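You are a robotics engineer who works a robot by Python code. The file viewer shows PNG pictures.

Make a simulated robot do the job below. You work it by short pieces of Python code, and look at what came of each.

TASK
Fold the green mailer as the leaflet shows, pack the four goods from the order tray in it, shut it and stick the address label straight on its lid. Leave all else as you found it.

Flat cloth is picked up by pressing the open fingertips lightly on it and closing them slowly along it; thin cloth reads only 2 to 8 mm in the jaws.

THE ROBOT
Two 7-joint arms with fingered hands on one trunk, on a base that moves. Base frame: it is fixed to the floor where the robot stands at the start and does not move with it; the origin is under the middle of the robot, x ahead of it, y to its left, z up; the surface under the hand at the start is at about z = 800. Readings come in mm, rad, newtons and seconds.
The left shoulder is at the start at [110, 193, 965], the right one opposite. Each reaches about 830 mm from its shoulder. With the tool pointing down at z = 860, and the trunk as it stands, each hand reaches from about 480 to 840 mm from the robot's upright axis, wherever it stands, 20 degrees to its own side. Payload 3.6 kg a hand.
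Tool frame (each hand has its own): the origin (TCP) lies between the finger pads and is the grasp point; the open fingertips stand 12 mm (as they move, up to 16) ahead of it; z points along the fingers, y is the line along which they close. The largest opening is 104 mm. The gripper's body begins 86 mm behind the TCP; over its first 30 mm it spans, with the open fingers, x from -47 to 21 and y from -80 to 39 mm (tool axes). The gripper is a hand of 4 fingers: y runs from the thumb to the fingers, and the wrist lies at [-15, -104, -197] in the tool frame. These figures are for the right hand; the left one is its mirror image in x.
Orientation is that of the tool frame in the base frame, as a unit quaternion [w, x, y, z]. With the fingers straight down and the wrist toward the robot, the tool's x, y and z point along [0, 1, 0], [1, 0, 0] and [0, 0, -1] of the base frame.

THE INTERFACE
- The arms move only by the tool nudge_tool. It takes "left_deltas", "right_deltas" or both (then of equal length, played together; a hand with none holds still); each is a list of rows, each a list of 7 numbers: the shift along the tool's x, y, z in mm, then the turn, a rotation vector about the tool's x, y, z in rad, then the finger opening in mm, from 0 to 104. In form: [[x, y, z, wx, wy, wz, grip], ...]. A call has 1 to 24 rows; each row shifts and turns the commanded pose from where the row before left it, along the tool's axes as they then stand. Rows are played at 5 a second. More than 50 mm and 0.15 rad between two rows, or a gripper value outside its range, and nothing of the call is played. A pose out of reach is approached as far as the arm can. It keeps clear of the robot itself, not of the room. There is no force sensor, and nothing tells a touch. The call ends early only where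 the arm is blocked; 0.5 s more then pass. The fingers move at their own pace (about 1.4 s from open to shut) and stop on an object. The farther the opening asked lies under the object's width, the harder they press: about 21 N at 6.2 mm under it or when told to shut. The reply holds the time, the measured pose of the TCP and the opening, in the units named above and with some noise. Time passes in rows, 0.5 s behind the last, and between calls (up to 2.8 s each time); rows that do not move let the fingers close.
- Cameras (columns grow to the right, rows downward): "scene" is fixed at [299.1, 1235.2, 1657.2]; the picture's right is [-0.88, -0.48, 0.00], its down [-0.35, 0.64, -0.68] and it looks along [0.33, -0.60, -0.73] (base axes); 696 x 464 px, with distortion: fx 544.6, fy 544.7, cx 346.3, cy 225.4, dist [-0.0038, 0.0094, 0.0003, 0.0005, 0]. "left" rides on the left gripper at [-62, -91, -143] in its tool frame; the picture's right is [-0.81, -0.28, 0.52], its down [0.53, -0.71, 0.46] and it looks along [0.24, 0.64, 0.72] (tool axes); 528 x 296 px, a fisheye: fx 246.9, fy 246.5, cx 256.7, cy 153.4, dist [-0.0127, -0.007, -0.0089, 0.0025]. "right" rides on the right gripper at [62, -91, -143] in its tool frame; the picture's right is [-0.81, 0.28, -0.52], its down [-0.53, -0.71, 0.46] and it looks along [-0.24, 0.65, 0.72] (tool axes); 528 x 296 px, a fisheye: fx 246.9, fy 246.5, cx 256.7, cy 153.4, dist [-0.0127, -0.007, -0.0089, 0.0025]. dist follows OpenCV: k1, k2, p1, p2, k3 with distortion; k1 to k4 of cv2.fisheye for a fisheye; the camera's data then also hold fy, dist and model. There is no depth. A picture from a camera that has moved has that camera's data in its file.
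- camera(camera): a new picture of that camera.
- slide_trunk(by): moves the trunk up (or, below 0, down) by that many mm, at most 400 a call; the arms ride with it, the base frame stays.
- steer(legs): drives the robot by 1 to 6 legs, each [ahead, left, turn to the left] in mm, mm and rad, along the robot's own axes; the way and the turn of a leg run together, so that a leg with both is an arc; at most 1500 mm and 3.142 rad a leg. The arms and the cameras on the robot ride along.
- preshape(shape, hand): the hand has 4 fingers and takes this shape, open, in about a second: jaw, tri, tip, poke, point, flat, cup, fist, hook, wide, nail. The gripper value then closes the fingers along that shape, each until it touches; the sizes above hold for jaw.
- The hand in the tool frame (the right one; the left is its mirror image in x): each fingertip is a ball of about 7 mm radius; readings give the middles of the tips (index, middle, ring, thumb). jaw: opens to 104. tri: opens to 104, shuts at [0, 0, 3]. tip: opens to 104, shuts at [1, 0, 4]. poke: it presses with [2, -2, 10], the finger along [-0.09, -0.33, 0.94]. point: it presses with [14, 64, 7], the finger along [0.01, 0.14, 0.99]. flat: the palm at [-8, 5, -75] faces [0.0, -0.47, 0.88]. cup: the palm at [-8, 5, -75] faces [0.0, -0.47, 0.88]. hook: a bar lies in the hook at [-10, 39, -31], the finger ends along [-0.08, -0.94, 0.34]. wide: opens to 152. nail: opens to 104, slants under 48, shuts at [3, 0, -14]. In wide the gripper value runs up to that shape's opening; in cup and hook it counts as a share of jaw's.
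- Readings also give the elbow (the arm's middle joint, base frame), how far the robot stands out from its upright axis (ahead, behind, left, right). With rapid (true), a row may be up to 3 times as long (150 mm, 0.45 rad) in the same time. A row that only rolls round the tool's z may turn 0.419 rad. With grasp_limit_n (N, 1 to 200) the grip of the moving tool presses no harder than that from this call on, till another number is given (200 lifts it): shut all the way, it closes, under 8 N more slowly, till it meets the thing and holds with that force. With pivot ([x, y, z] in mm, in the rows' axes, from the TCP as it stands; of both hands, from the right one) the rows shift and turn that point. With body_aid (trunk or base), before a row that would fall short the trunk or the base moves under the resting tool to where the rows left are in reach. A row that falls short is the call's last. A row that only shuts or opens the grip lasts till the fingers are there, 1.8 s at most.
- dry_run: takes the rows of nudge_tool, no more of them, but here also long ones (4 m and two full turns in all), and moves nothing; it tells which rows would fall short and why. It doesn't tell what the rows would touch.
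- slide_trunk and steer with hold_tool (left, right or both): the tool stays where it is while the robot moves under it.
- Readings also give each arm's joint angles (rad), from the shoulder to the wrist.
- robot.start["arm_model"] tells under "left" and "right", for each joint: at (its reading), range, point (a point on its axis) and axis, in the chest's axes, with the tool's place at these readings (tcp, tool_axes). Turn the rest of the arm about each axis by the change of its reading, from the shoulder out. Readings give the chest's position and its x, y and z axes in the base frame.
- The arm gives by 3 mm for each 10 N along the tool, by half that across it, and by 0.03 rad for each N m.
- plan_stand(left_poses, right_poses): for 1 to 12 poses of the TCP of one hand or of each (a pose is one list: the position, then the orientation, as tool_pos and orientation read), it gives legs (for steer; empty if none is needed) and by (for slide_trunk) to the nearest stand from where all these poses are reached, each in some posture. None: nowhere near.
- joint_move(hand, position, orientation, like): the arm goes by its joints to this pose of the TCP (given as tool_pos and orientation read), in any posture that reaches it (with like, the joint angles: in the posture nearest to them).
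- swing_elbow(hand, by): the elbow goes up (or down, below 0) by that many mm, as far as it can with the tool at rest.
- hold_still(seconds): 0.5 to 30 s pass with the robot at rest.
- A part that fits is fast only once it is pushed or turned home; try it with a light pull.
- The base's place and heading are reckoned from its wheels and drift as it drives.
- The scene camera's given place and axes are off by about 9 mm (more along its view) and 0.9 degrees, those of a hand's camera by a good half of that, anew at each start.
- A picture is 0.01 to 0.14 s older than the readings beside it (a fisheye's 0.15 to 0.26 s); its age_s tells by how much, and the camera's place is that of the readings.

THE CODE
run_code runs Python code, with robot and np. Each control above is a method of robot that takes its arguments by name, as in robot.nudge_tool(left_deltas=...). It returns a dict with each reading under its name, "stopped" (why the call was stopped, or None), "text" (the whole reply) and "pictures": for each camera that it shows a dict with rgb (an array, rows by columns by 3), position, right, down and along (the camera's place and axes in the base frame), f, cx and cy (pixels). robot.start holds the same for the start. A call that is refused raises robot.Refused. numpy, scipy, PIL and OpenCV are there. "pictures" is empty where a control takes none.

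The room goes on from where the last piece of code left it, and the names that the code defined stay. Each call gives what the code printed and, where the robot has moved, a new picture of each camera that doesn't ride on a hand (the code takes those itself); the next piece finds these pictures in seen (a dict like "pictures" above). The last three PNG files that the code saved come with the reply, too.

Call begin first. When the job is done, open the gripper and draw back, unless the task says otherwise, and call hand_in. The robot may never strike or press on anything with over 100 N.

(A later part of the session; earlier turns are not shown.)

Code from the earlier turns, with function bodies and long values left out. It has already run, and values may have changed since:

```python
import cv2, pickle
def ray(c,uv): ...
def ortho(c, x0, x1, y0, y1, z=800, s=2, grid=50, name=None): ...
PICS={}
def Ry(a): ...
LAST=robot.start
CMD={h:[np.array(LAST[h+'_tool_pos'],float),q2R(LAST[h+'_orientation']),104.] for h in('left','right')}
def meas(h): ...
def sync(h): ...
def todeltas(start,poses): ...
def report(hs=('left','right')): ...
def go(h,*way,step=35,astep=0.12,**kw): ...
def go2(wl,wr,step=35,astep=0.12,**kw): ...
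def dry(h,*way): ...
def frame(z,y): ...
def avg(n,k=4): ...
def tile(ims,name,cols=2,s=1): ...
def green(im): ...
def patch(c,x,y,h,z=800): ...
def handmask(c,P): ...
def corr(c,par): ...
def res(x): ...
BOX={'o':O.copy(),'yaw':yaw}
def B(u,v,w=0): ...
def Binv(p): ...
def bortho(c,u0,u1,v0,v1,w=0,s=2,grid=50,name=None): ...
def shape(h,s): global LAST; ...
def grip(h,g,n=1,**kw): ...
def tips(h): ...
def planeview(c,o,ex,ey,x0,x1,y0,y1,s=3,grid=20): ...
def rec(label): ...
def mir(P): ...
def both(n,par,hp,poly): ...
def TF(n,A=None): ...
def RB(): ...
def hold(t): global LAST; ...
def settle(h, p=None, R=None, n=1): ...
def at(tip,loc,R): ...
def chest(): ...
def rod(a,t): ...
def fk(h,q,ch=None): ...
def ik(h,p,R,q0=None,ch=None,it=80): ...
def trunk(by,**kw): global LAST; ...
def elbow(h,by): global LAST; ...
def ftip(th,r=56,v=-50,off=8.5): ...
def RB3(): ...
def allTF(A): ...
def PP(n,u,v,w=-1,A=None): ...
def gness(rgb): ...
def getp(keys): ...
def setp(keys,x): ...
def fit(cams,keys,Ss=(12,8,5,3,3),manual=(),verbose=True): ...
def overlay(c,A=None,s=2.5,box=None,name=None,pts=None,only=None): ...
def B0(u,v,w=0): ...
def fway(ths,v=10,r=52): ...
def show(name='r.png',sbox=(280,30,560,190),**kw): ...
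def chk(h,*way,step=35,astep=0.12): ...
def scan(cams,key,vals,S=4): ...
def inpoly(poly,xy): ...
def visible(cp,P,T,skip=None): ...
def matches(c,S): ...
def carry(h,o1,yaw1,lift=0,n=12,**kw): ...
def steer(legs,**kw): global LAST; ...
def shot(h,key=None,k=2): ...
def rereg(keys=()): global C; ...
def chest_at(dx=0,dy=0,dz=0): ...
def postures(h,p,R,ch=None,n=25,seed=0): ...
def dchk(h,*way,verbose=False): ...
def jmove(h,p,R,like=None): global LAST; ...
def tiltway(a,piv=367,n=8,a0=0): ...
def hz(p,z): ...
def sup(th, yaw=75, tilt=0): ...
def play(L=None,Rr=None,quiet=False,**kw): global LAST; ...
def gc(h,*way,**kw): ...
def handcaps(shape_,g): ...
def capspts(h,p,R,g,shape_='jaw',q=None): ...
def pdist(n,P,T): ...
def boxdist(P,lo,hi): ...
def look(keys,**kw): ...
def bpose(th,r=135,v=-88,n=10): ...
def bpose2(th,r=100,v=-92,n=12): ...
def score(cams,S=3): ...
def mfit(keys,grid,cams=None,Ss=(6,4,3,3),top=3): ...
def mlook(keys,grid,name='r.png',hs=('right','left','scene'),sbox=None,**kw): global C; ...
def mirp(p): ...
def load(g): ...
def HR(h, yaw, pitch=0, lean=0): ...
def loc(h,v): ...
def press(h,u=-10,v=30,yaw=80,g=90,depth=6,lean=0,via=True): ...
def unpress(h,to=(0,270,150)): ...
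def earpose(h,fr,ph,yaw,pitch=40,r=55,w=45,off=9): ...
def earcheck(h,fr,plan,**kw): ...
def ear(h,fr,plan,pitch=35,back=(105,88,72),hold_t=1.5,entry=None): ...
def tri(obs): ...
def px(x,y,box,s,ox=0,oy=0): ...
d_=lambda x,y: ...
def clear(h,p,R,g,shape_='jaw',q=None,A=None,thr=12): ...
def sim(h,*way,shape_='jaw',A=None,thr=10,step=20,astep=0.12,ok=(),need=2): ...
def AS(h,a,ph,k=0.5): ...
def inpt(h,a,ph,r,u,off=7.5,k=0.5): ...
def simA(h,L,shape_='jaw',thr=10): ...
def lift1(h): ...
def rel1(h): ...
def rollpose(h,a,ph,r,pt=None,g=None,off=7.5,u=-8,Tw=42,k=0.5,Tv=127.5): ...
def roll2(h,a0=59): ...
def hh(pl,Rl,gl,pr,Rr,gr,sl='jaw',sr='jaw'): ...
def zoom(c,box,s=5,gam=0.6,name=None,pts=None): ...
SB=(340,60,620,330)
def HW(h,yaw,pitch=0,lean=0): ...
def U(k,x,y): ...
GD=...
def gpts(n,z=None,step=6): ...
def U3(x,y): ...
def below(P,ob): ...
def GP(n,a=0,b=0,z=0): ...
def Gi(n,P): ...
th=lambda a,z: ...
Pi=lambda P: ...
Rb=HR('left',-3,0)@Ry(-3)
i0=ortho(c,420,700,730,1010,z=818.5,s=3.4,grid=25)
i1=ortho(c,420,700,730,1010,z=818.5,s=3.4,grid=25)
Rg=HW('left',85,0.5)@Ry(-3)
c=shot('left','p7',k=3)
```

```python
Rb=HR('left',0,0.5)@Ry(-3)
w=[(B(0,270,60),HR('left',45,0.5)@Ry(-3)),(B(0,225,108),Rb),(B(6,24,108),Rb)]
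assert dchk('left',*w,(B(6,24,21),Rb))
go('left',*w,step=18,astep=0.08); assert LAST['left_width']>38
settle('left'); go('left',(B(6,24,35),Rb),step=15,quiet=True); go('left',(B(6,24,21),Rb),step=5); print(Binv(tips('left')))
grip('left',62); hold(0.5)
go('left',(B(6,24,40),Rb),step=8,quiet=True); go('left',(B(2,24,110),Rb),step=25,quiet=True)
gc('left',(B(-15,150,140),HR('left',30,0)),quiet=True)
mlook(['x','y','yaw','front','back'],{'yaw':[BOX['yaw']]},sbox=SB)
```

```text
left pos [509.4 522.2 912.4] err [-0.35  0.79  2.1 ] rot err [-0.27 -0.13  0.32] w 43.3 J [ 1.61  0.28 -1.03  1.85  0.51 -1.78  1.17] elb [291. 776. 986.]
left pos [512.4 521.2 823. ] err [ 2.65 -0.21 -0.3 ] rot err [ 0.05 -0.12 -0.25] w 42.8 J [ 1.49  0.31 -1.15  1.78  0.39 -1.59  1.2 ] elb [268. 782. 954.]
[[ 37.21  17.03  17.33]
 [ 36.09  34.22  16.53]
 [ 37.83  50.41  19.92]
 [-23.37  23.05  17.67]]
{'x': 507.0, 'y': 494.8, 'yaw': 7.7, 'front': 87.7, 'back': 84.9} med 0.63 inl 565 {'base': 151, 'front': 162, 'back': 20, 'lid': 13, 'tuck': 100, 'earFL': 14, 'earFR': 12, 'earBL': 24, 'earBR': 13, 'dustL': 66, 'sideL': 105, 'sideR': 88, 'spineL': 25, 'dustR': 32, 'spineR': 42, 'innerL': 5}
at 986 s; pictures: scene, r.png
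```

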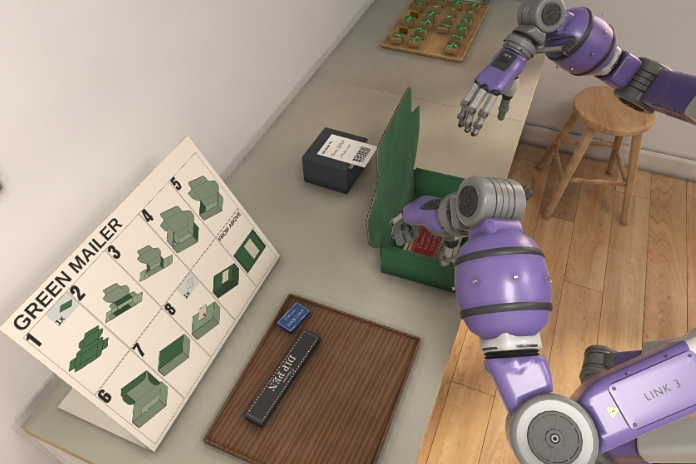

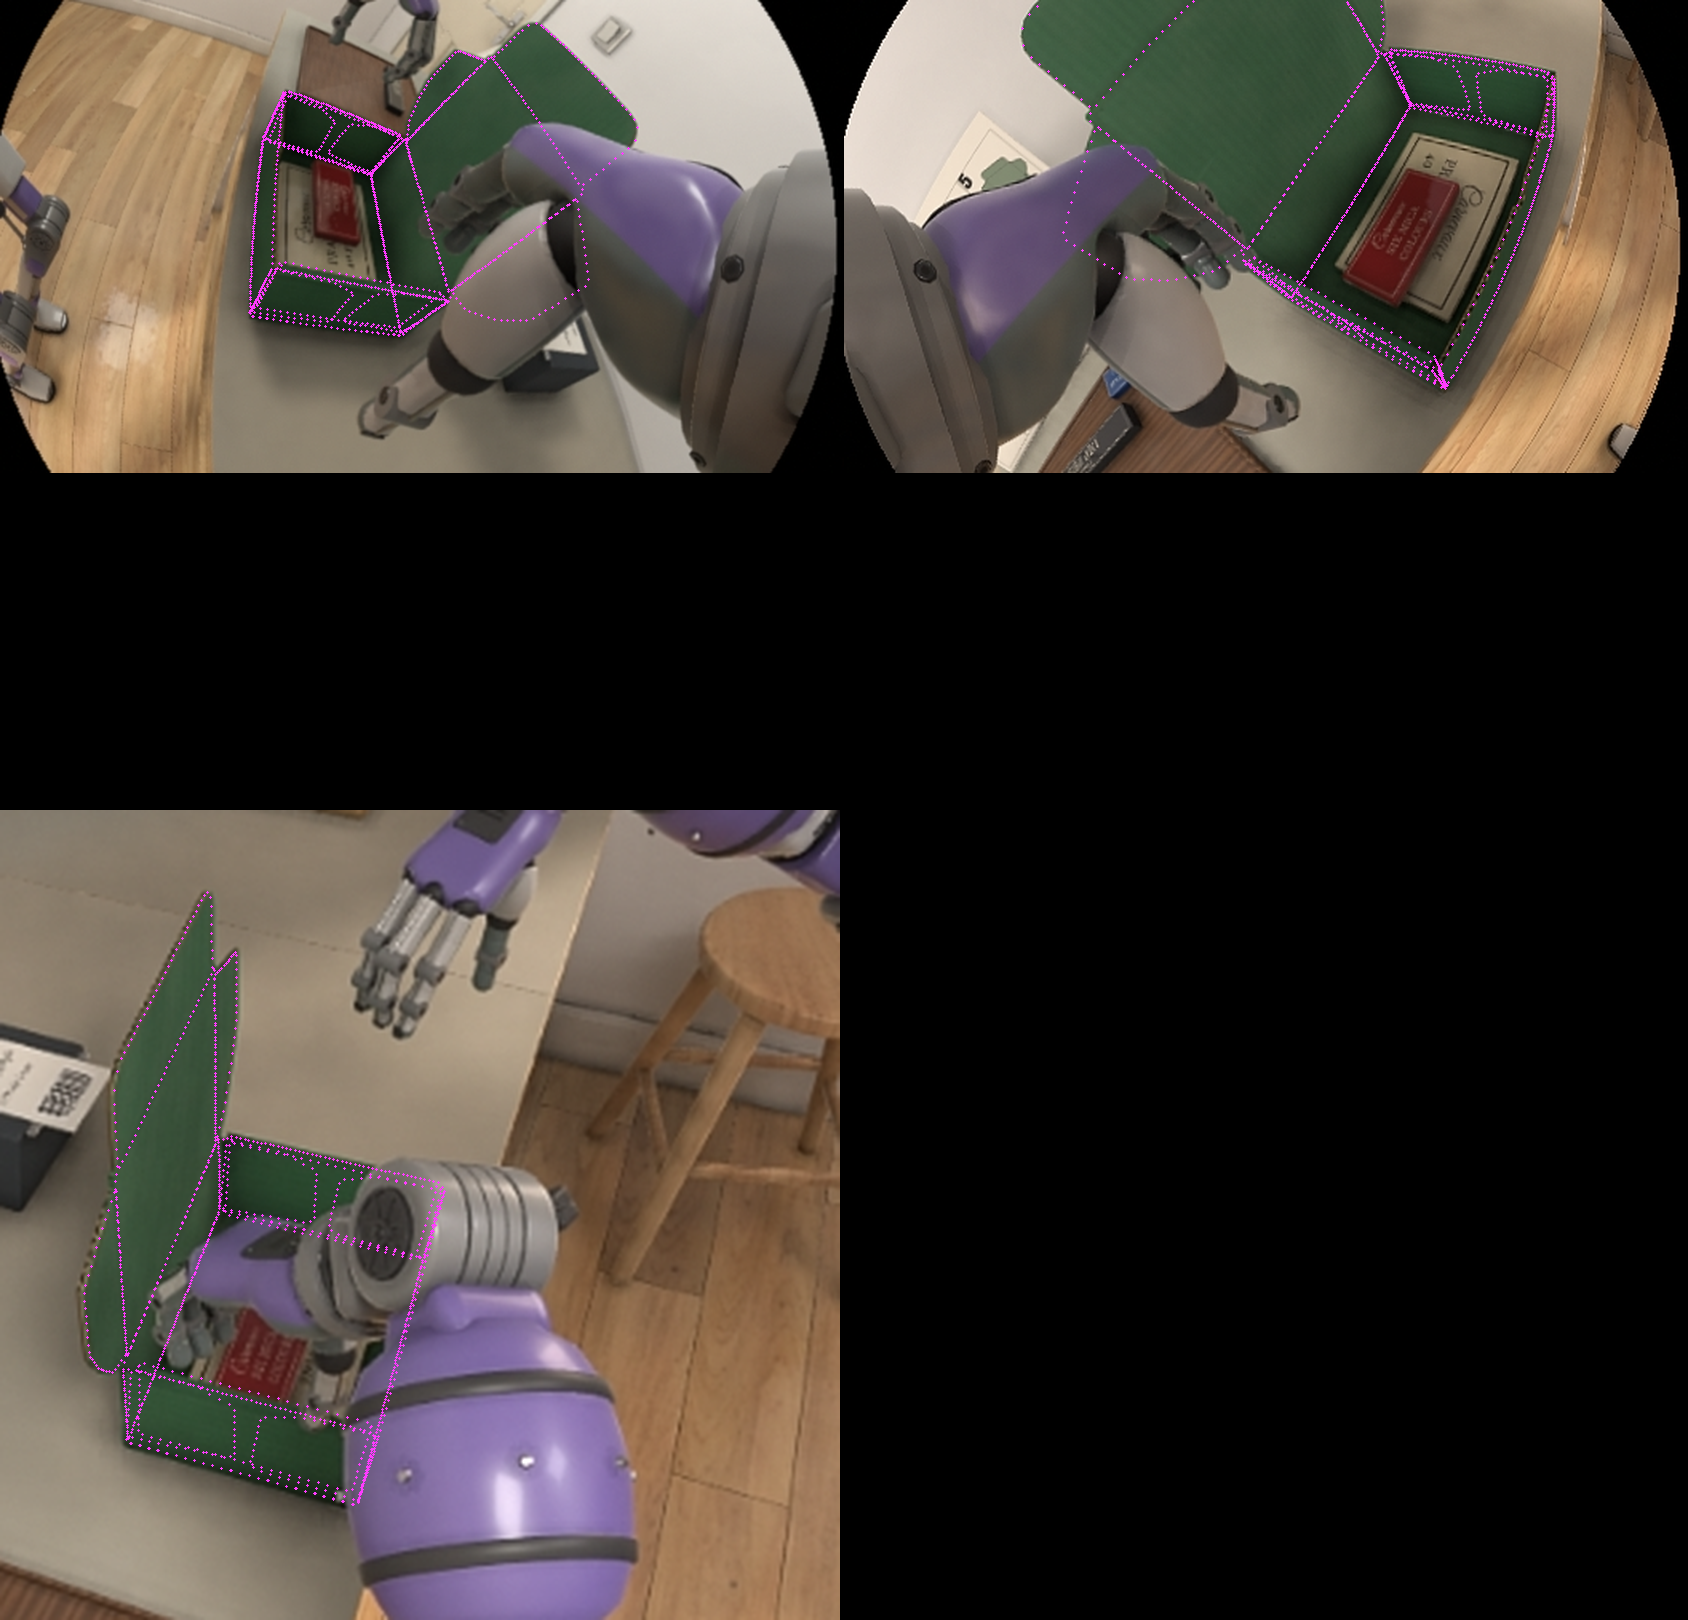

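```python
Rg=HW('left',8,0)@Ry(-1); TFm=np.array([0,37,4.3])
fp=lambda a,z:(at(GP('blue',a,-6,z),TFm,Rg),Rg)
w=[(B(0,260,140),HR('left',15,0),60),(fp(26,900)[0],Rg),fp(28,840)]
assert dchk('left',*w,fp(28,818)); go('left',*w,quiet=True); settle('left'); print(Gi('blue',tips('left')))
go('left',fp(28,820),step=6,quiet=True); settle('left'); print(Gi('blue',tips('left')))
c=shot('left',k=3); z1=zoom(c,(180,40,480,280),3.2,0.7,None,gpts('blue'))
go('left',fp(24,818.3),fp(20,817),fp(15,815),fp(8,814.5),step=4); print(Gi('blue',tips('left')))
c=shot('left','p8',k=3); tile([z1,zoom(c,(180,40,480,280),3.2,0.7,None,gpts('blue'))],'z1.png')
```

```text
[[ 28.38 -11.1  837.97]
 [ 28.95   6.09 837.03]
 [ 29.5   23.78 840.98]
 [-46.27  -4.89 838.04]]
[[ 27.37 -12.18 820.26]
 [ 28.74   3.32 820.65]
 [ 28.95  22.66 823.5 ]
 [-47.2   -5.01 820.72]]
left pos [624.9 799.  819.1] err [-0.06  1.33  0.3 ] rot err [ 0.37  0.23 -0.19] w 60.0 J [ 1.54  0.62 -0.83  1.17  0.95 -1.06  0.1 ] elb [240. 874. 996.]
[[  7.42 -10.98 815.1 ]
 [  8.77   5.71 814.29]
 [  8.95  23.85 818.38]
 [-67.16  -3.93 815.68]]
at 994 s; pictures: scene, z1.png
```

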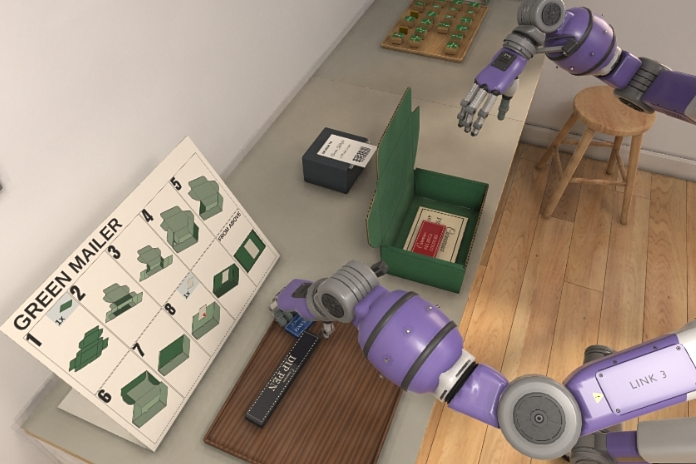

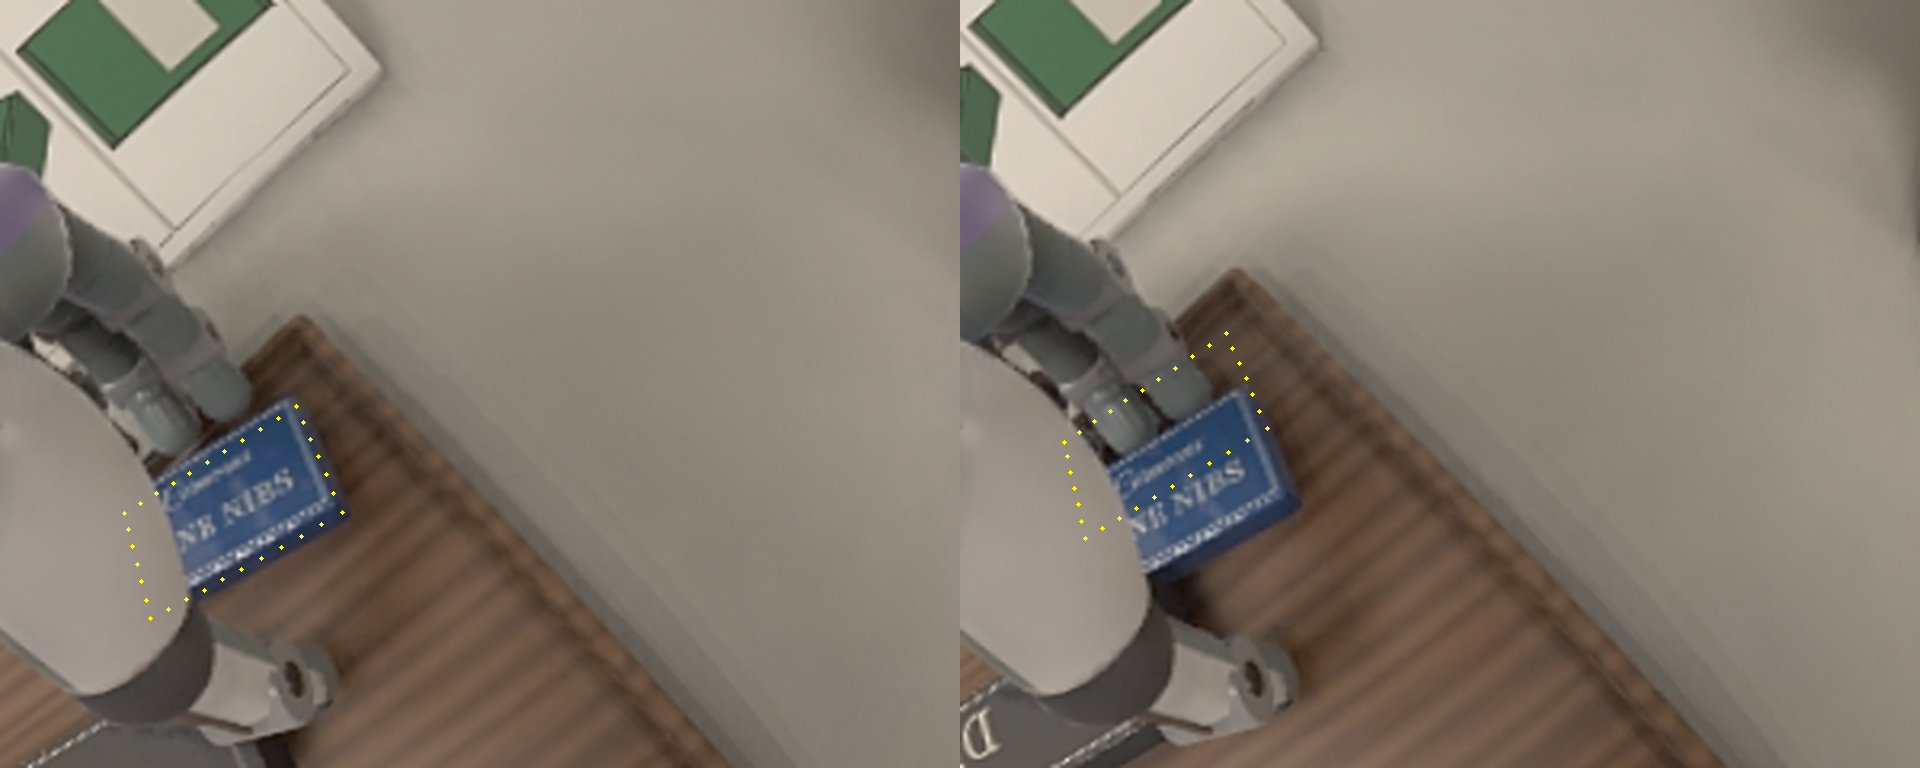

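```python
Rg=HW('left',8,0.5)@Ry(-3)
go('left',(GP('blue',-23,-6,818.3),Rg,60),quiet=True); grip('left',48)
go('left',(GP('blue',-16,-6,818),Rg,48),quiet=True); print(Gi('blue',tips('left')))
grip('left',5,grasp_limit_n=10); hold(0.8); report(['left']); print(Gi('blue',tips('left')))
go('left',(CMD['left'][0]+[0,0,26],None),step=5); hold(1); print(LAST['left_fingertips'])
c=shot('left','p9',k=3); zoom(c,(120,0,528,296),3,0.7,'z1.png'); print()
```

```text
[[ 14.05 -13.22 815.52]
 [ 13.94   4.25 814.51]
 [ 15.29  21.39 817.24]
 [-49.93  -6.47 815.96]]
left pos [637.4 795.6 818.8] err [-0.42 -0.19  0.8 ] rot err [ 0.59 -0.08 -0.26] w 27.1 J [ 1.56  0.59 -0.81  1.08  0.98 -1.03  0.05] elb [250. 862. 999.]
[[  3.01 -12.59 815.33]
 [  2.8    4.29 814.42]
 [  2.66  20.97 816.02]
 [-41.97  -7.03 816.01]]
left pos [640.1 796.  844.8] err [2.28 0.21 0.8 ] rot err [ 0.41 -0.39 -0.  ] w 24.7 J [ 1.59  0.59 -0.81  1.11  0.98 -1.09  0.07] elb [ 252.  866. 1004.]
[[-5.9, 18.3, 4.4], [10.8, 19.1, 4.1], [27.1, 20.1, 1.1], [0.5, -26.0, 3.8]]
at 1001 s; pictures: scene, z1.png
```

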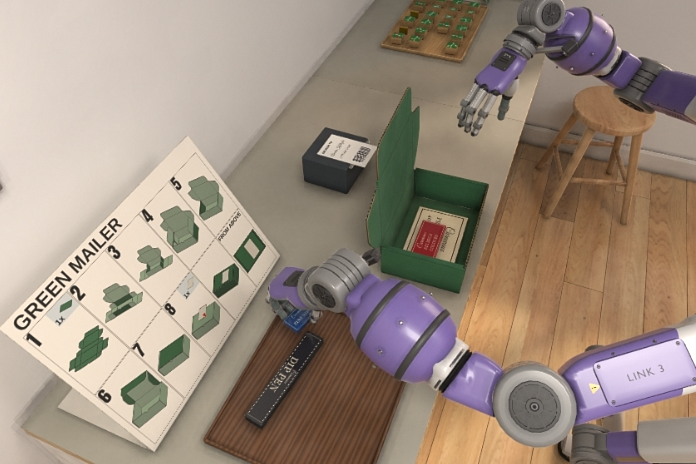

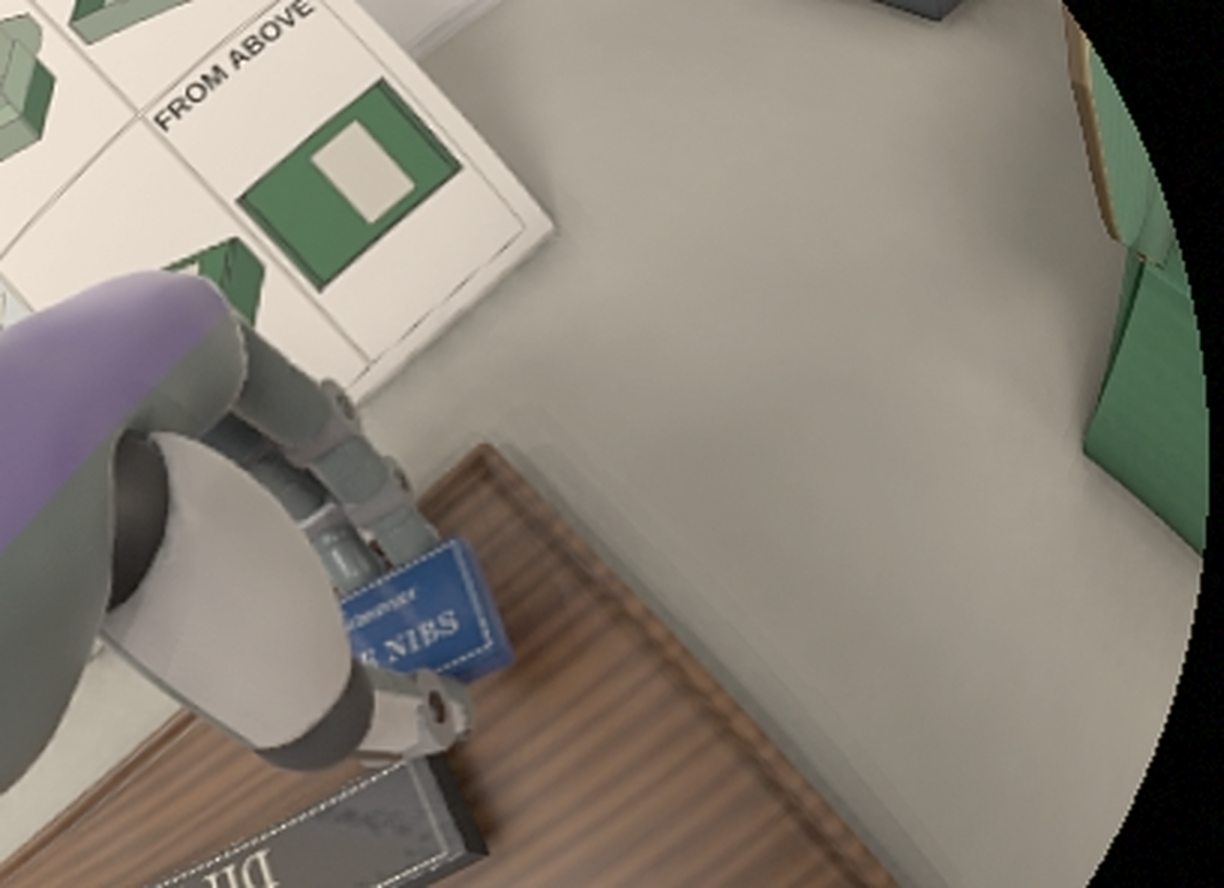

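```python
gc('right',(B(-30,-270,170),HR('right',70,20),90),quiet=True)
Rb=HR('left',0,0.5)@Ry(-3)
w=[(B(30,280,70),Rb),(B(0,225,108),Rb),(B(9,-68,108),Rb)]
assert dchk('left',*w,(B(9,-68,21),Rb))
go('left',*w,step=18,astep=0.08); assert LAST['left_width']>20
settle('left'); go('left',(B(9,-68,40),Rb),step=15,quiet=True); print(Binv(tips('left')))
c=shot('left',k=3); zoom(c,(120,0,528,296),3,0.6,'z1.png')
go('left',(B(9,-68,21.5),Rb),step=5); print(Binv(tips('left')))
grip('left',46); hold(0.5)
go('left',(B(9,-68,40),Rb),step=8,quiet=True); go('left',(B(2,-60,110),Rb),step=25,quiet=True)
gc('left',(B(-15,150,140),HR('left',30,0)),quiet=True)
mlook(['x','y','yaw','front','back'],{'yaw':[BOX['yaw']]},sbox=SB)
```

```text
left pos [524.4 429.5 908.1] err [-0.62  0.86 -2.2 ] rot err [ 0.22 -0.26 -0.13] w 25.6 J [ 1.73  0.04 -1.19  1.59  0.51 -1.73  1.29] elb [ 318.  700. 1016.]
[[ 26.69 -72.89  36.73]
 [ 27.73 -55.96  36.92]
 [ 28.25 -39.76  40.25]
 [-16.1  -65.87  38.44]]
left pos [524.2 428.3 825. ] err [-0.82 -0.34  1.2 ] rot err [-0.13  0.2  -0.14] w 25.6 J [ 1.61  0.05 -1.28  1.53  0.41 -1.57  1.33] elb [301. 702. 977.]
[[ 26.25 -74.65  17.93]
 [ 27.29 -57.72  18.12]
 [ 27.81 -41.51  21.45]
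 [-16.54 -67.63  19.64]]
{'x': 507.6, 'y': 496.9, 'yaw': 7.5, 'front': 87.0, 'back': 85.2} med 0.78 inl 538 {'base': 152, 'front': 160, 'back': 23, 'lid': 17, 'tuck': 102, 'earFL': 17, 'earBL': 22, 'earBR': 13, 'dustL': 65, 'dustR': 44, 'sideL': 109, 'sideR': 86, 'spineL': 24, 'earFR': 12, 'spineR': 41, 'innerL': 5}
at 1018 s; pictures: scene, z1.png, r.png
```

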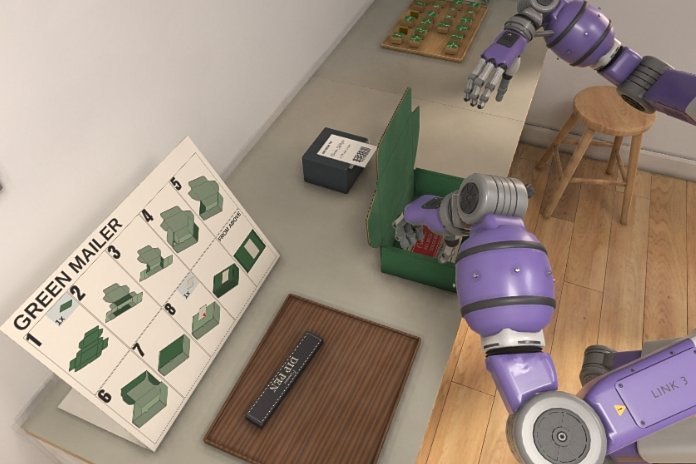

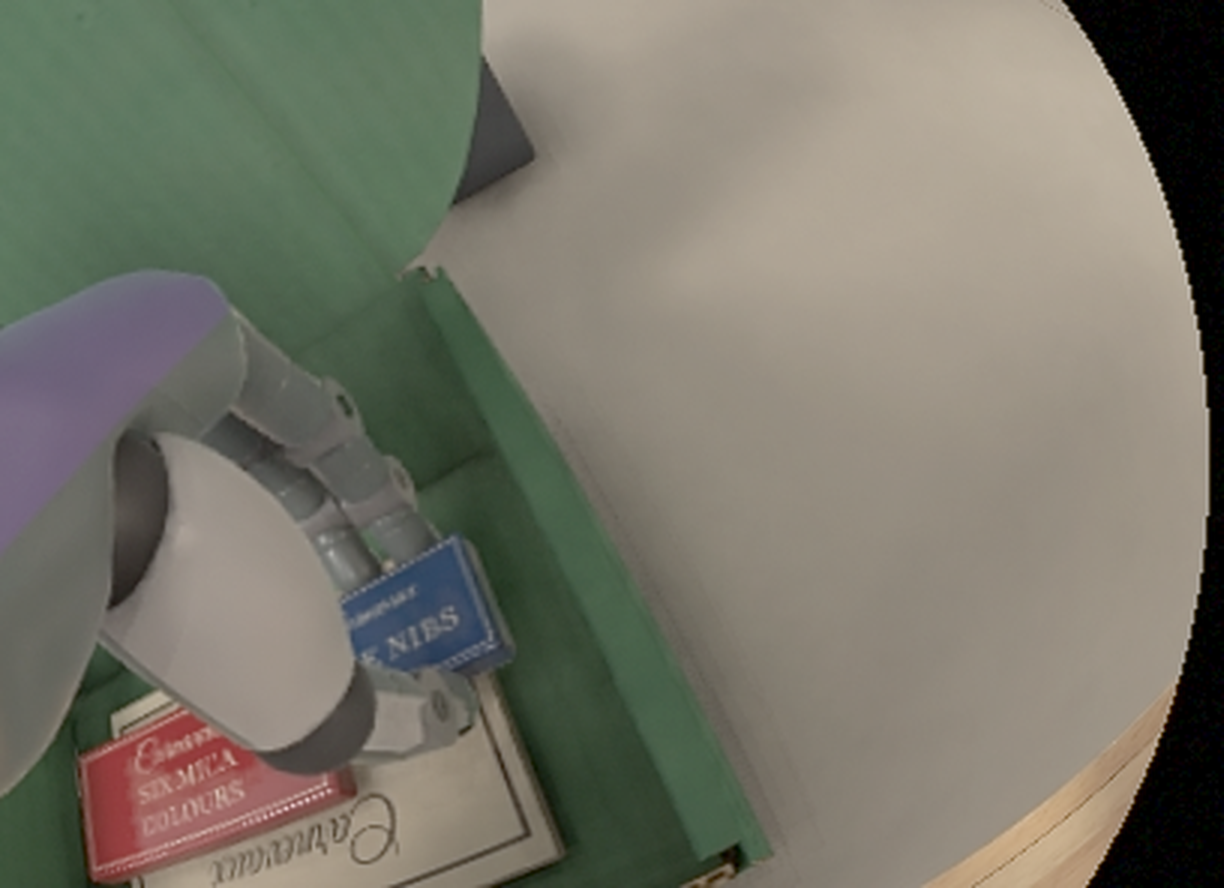

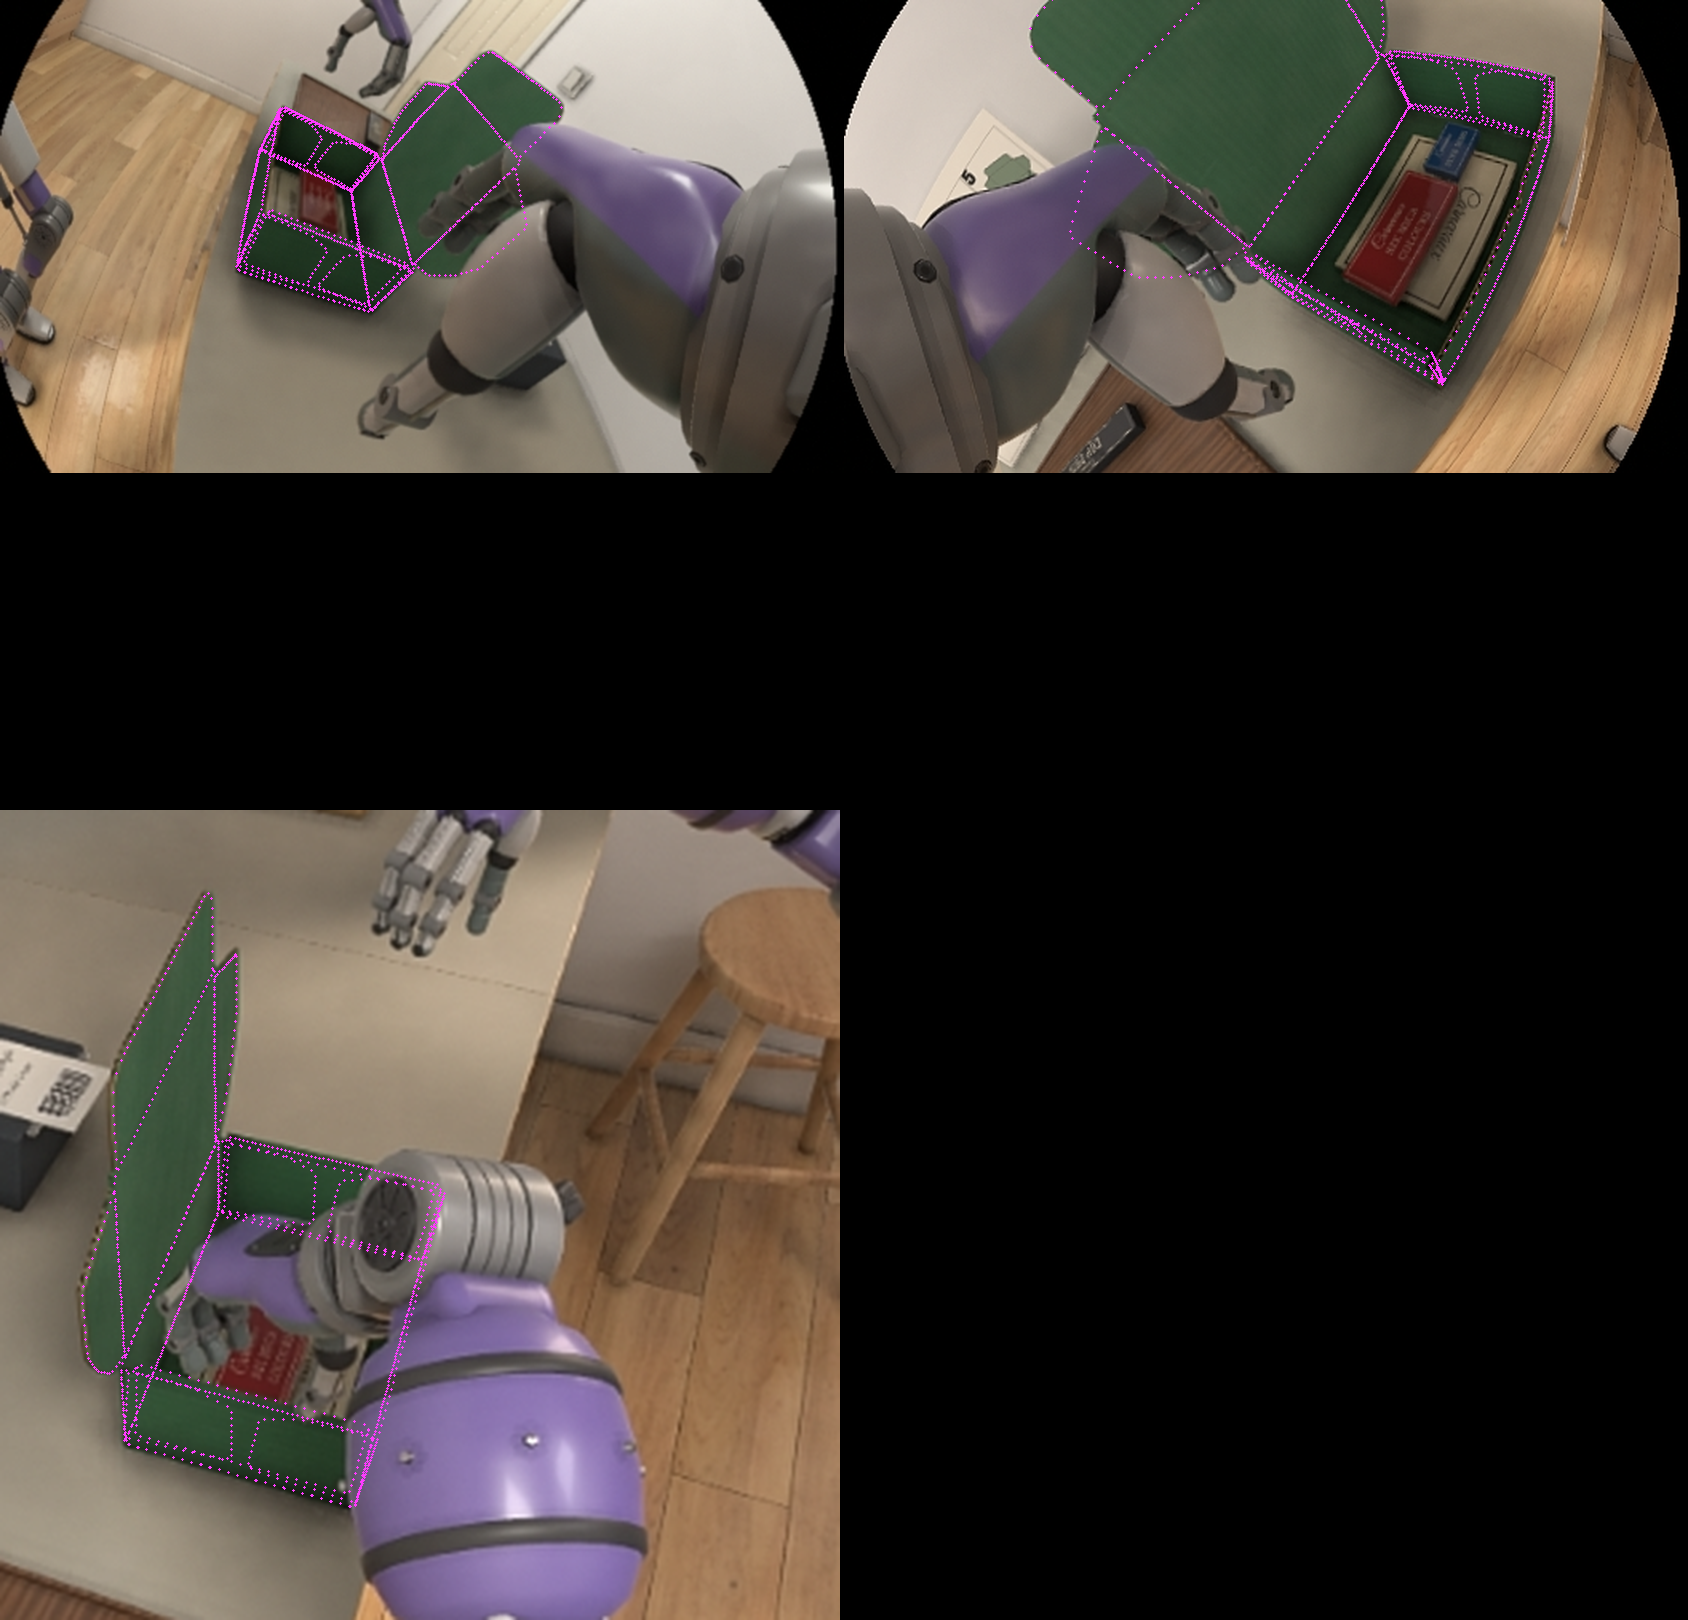

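```python
gc('left',(B(0,270,140),HR('left',30,0),50),((560,990,915),HW('left',35,-10)),quiet=True); hold(0.5); c=shot('left','t1',k=4)
ortho(c,540,680,780,1020,z=820.5,s=4,grid=20,name='z1.png')
gc('left',((640,880,900),HW('left',15,25),0),quiet=True); hold(0.5); c=shot('left','lf1',k=6); zoom(c,(160,20,460,290),4.5,0.8,'z2.png'); print()
```

```text
left 14 rows: left hand would fall short: row 14 (row 14: the arm is stretched; short by 4.0 mm and 0.0 rad; another posture of the arm reaches the last pose; with body_aid the robot looks for a place from which the rows are in reach)
Traceback (most recent call last):
  File "code153", line 1, in <module>
    gc('left',(B(0,270,140),HR('left',30,0),50),((560,990,915),HW('left',35,-10)),quiet=True); hold(0.5); c=shot('left','t1',k=4)
    ~~^^^^^^^^^^^^^^^^^^^^^^^^^^^^^^^^^^^^^^^^^^^^^^^^^^^^^^^^^^^^^^^^^^^^^^^^^^^^^^^^^^^^^^^
  File "code59", line 19, in gc
    assert dchk(h,*way),'not in reach'
           ~~~~^^^^^^^^
AssertionError: not in reach
at 1018 s; pictures: scene
```

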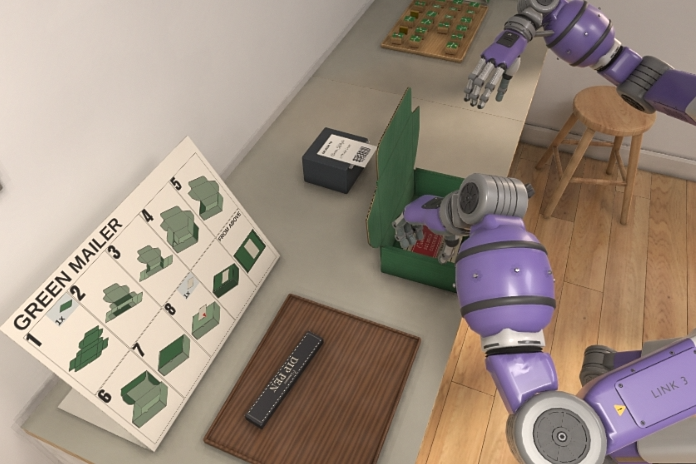

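```python
gc('left',(B(0,270,140),HR('left',30,0),50),((550,965,915),HW('left',33,-10)),quiet=True); hold(0.5); c=shot('left','t1',k=4)
ortho(c,540,680,780,1020,z=820.5,s=4,grid=20,name='z1.png')
gc('left',((640,870,900),HW('left',12,25),0),quiet=True); hold(0.5); c=shot('left','lf1',k=6); zoom(c,(160,20,460,290),4.5,0.8,'z2.png'); print()
```

```text
at 1023 s; pictures: scene, z1.png, z2.png
```

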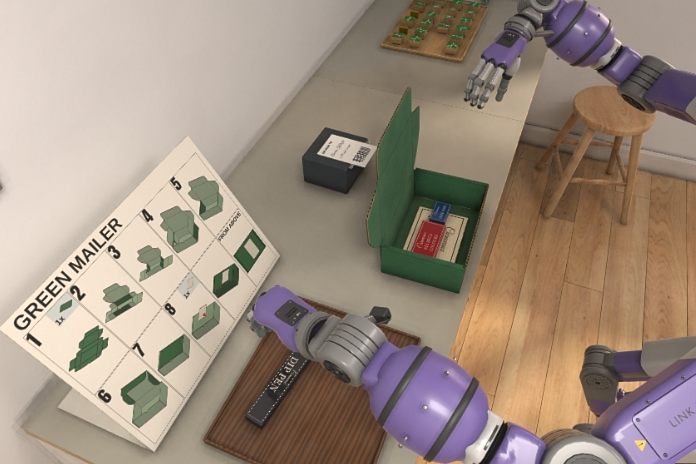

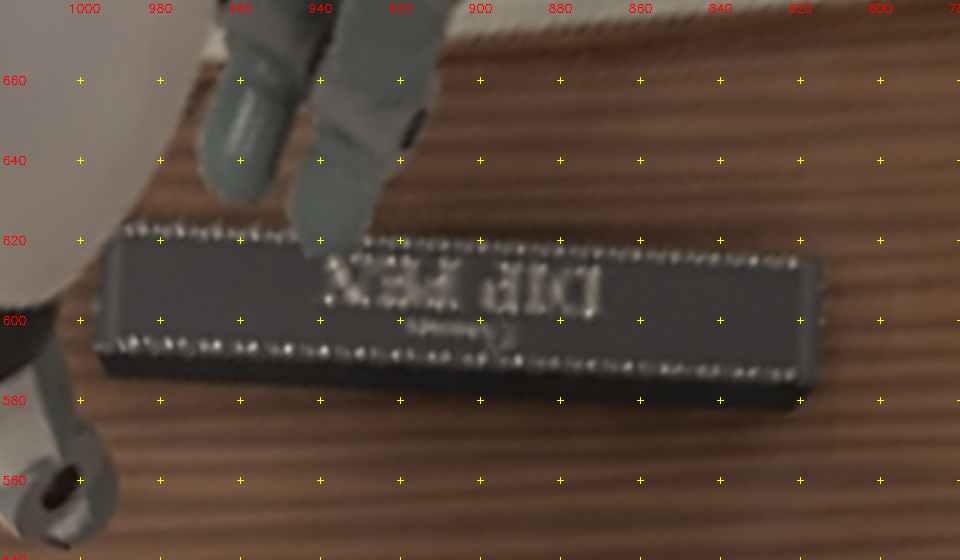

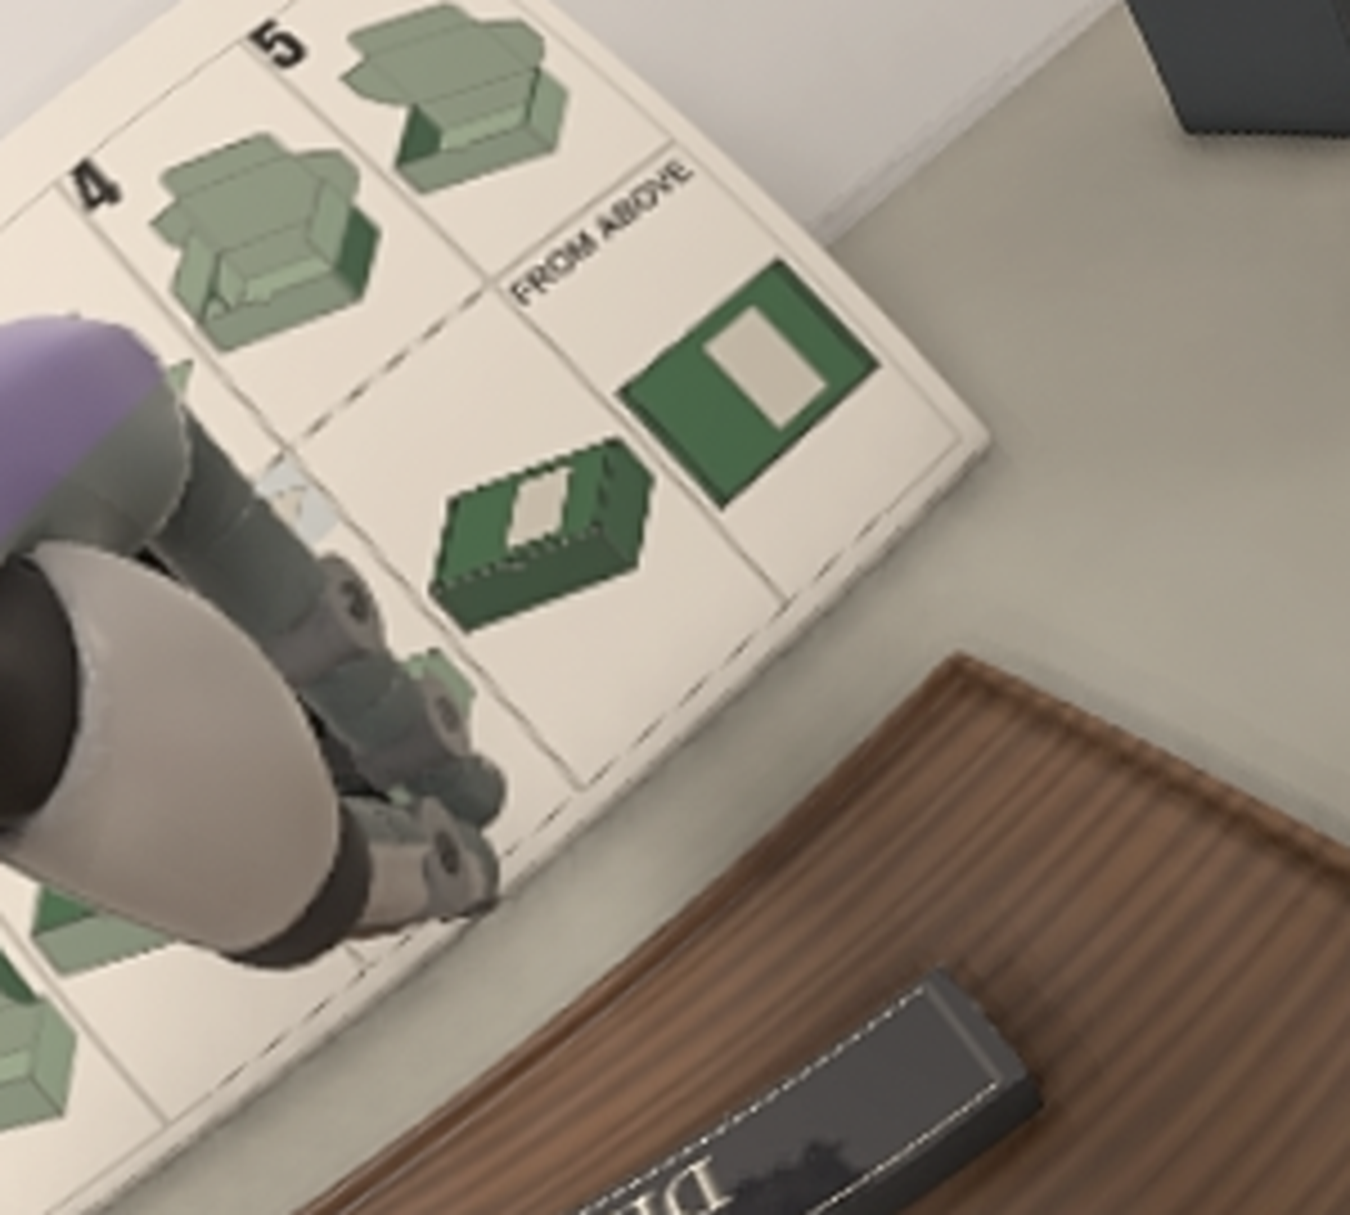

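```python
def lab_from(c,f,box,lab):
    def nrm(P):
        d=np.array([ray(c,f(*q))[0] for q in P]); M=np.stack([c['right'],c['down'],c['along']],1); d=d@M; return (d[:,:2]/d[:,2:]).astype(np.float32)
    H=cv2.getPerspectiveTransform(nrm(box),np.float32([(78,120),(78,-120),(-78,-120),(-78,120)]))
    L=cv2.perspectiveTransform(nrm(lab)[None],H)[0]; print(L.round(1),L.mean(0))
lab_from(PICS['lf1'],lambda x,y:((x+.5)/4.5-.5+160,(y+.5)/4.5-.5+20),[(615,392),(780,257),(881,365),(722,511)],[(702,346),(754,305),(827,384),(780,429)])
lab_from(PICS['p9'],lambda x,y:((x+.5)/3-.5+120,(y+.5)/3-.5),[(236,201),(383,76),(463,167),(321,293)],[(311,158),(357,119),(415,186),(371,223)])
GD['black'].update(c=(604.3,905),yaw=-2.9)
Rg=HW('left',2.9,0.5)@Ry(-3)
gc('left',(GP('black',0,-4,880),Rg,50),(GP('black',0,-4,842),Rg),quiet=True); settle('left')
go('left',(GP('black',0,-4,818.5),Rg),step=6,quiet=True); settle('left'); print(Gi('black',tips('left')))
grip('left',5,grasp_limit_n=14); hold(0.8); report(['left']); print(Gi('black',tips('left')))
go('left',(CMD['left'][0]+[0,0,26],None),step=5); hold(1); print(LAST['left_fingertips'])
c=shot('left','p10',k=3); zoom(c,(120,0,528,296),3,0.7,'z1.png'); print()
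```

```text
[[ 57.9  18.9]
 [ 56.2 -56.5]
 [-54.6 -56.3]
 [-56.5  17.3]] [  0.75 -19.15]
[[ 55.7  17.9]
 [ 55.9 -57.5]
 [-56.6 -55.9]
 [-55.2  16.8]] [ -0.07 -19.69]
[[ 33.66 -11.58 816.04]
 [ 32.69   4.22 815.85]
 [ 34.1   21.15 817.94]
 [-31.37  -5.72 815.92]]
left pos [605.1 899.3 818.9] err [ 1.   -1.71  0.4 ] rot err [ 0.25 -0.06  0.24] w 25.6 J [ 1.54  0.79 -0.85  1.08  1.15 -0.97 -0.02] elb [ 206.  913. 1015.]
[[ 21.95 -11.65 815.49]
 [ 20.68   5.16 815.37]
 [ 18.79  22.47 817.23]
 [-20.98  -7.25 816.46]]
left pos [604.  901.5 844.8] err [-0.1   0.49  0.3 ] rot err [-0.31  0.03  0.24] w 25.2 J [ 1.58  0.81 -0.84  1.1   1.17 -1.02 -0.01] elb [ 210.  916. 1021.]
[[-4.4, 19.0, 4.0], [11.1, 19.1, 3.9], [28.3, 18.9, 1.0], [0.7, -22.5, 3.3]]
at 1032 s; pictures: scene, z1.png
```

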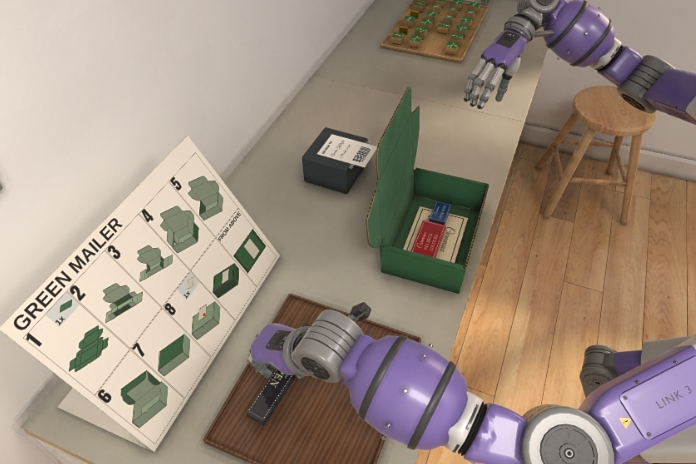

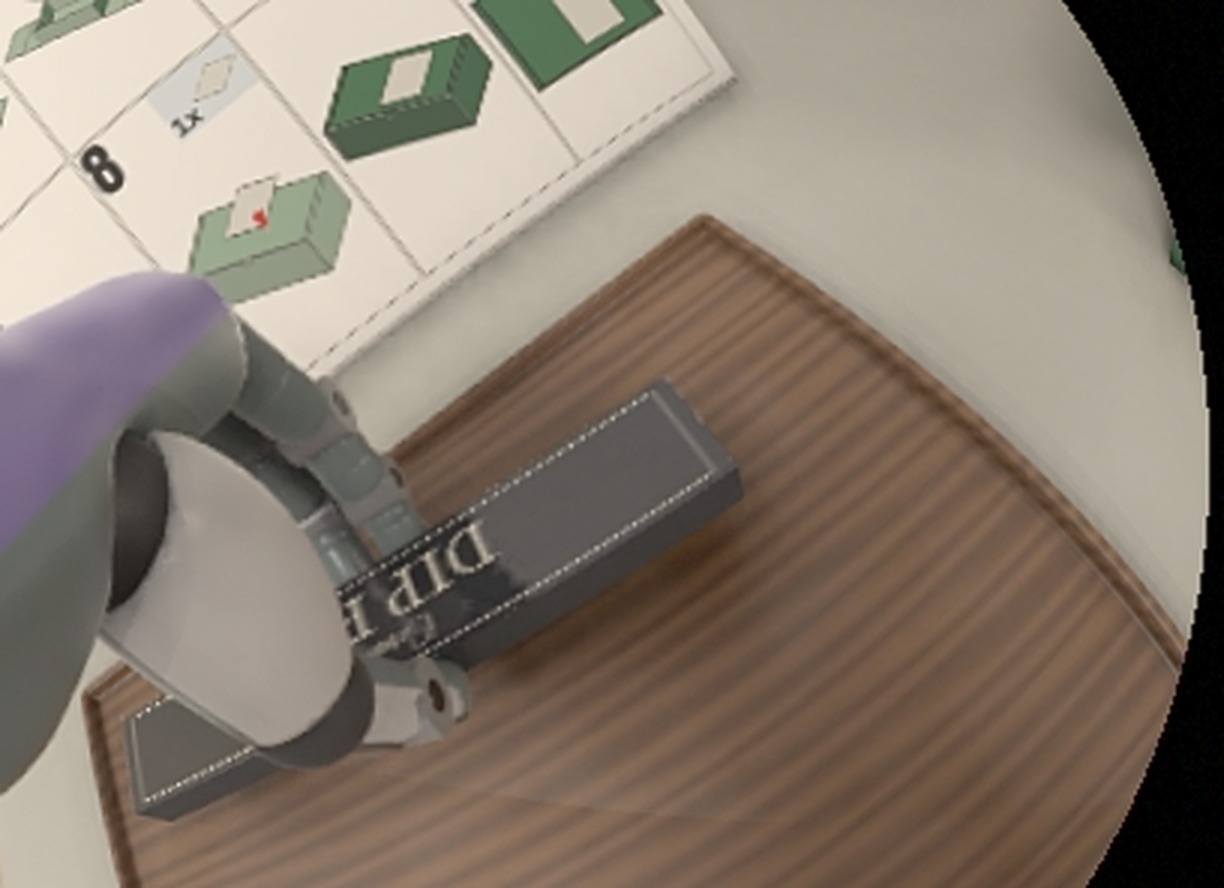

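```python
Rb=HR('left',0,0.5)@Ry(-3)
w=[(B(30,330,70),Rb),(B(0,270,110),Rb),(B(8,-5,110),Rb)]
assert dchk('left',*w,(B(8,-5,33),Rb))
go('left',*w,step=18,astep=0.08); assert LAST['left_width']>20
settle('left')
C={h:shot(h) for h in('right','left','scene')}; p,R=meas('left')
GD['black'].update(c=tuple((p+R@[5.5,-1.5,0])[:2]),yaw=BOX['yaw'],top=p[2]+2)
show(sbox=SB,pts=gpts('black',step=30),name='l.png')
go('left',(B(8,-5,50),Rb),step=12,quiet=True); print(Binv(tips('left')))
go('left',(B(8,-5,33.5),Rb),step=4); print(Binv(tips('left')))
grip('left',48); hold(0.5)
go('left',(B(8,-5,52),Rb),step=8,quiet=True); go('left',(B(2,-5,110),Rb),step=25,quiet=True)
gc('left',(B(-15,150,140),HR('left',30,0)),quiet=True)
mlook(['x','y','yaw','front','back'],{'yaw':[BOX['yaw']]},sbox=SB)
```

```text
left pos [514.4 490.9 911.5] err [-1.77 -2.12 -0.8 ] rot err [-0.04  0.12 -0.11] w 24.3 J [ 1.69  0.21 -1.13  1.77  0.55 -1.76  1.24] elb [ 308.  754. 1006.]
[[ 27.04 -13.06  49.26]
 [ 27.08   4.31  48.24]
 [ 25.89  21.31  51.44]
 [-14.55  -5.96  49.12]]
left pos [518.4 493.7 835.1] err [ 2.23  0.68 -0.7 ] rot err [-0.04  0.12 -0.11] w 24.3 J [ 1.57  0.24 -1.21  1.72  0.44 -1.6   1.27] elb [288. 761. 971.]
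[[ 29.41 -11.15  29.46]
 [ 29.45   6.22  28.44]
 [ 28.26  23.22  31.64]
 [-12.18  -4.05  29.32]]
{'x': 508.4, 'y': 496.1, 'yaw': 7.6, 'front': 84.4, 'back': 85.3} med 0.54 inl 570 {'base': 127, 'front': 156, 'back': 23, 'lid': 16, 'tuck': 100, 'earFL': 10, 'earFR': 14, 'earBL': 28, 'earBR': 13, 'dustL': 65, 'dustR': 43, 'sideL': 107, 'sideR': 84, 'spineL': 24, 'innerL': 5, 'spineR': 42}
at 1048 s; pictures: scene, l.png, r.png
```

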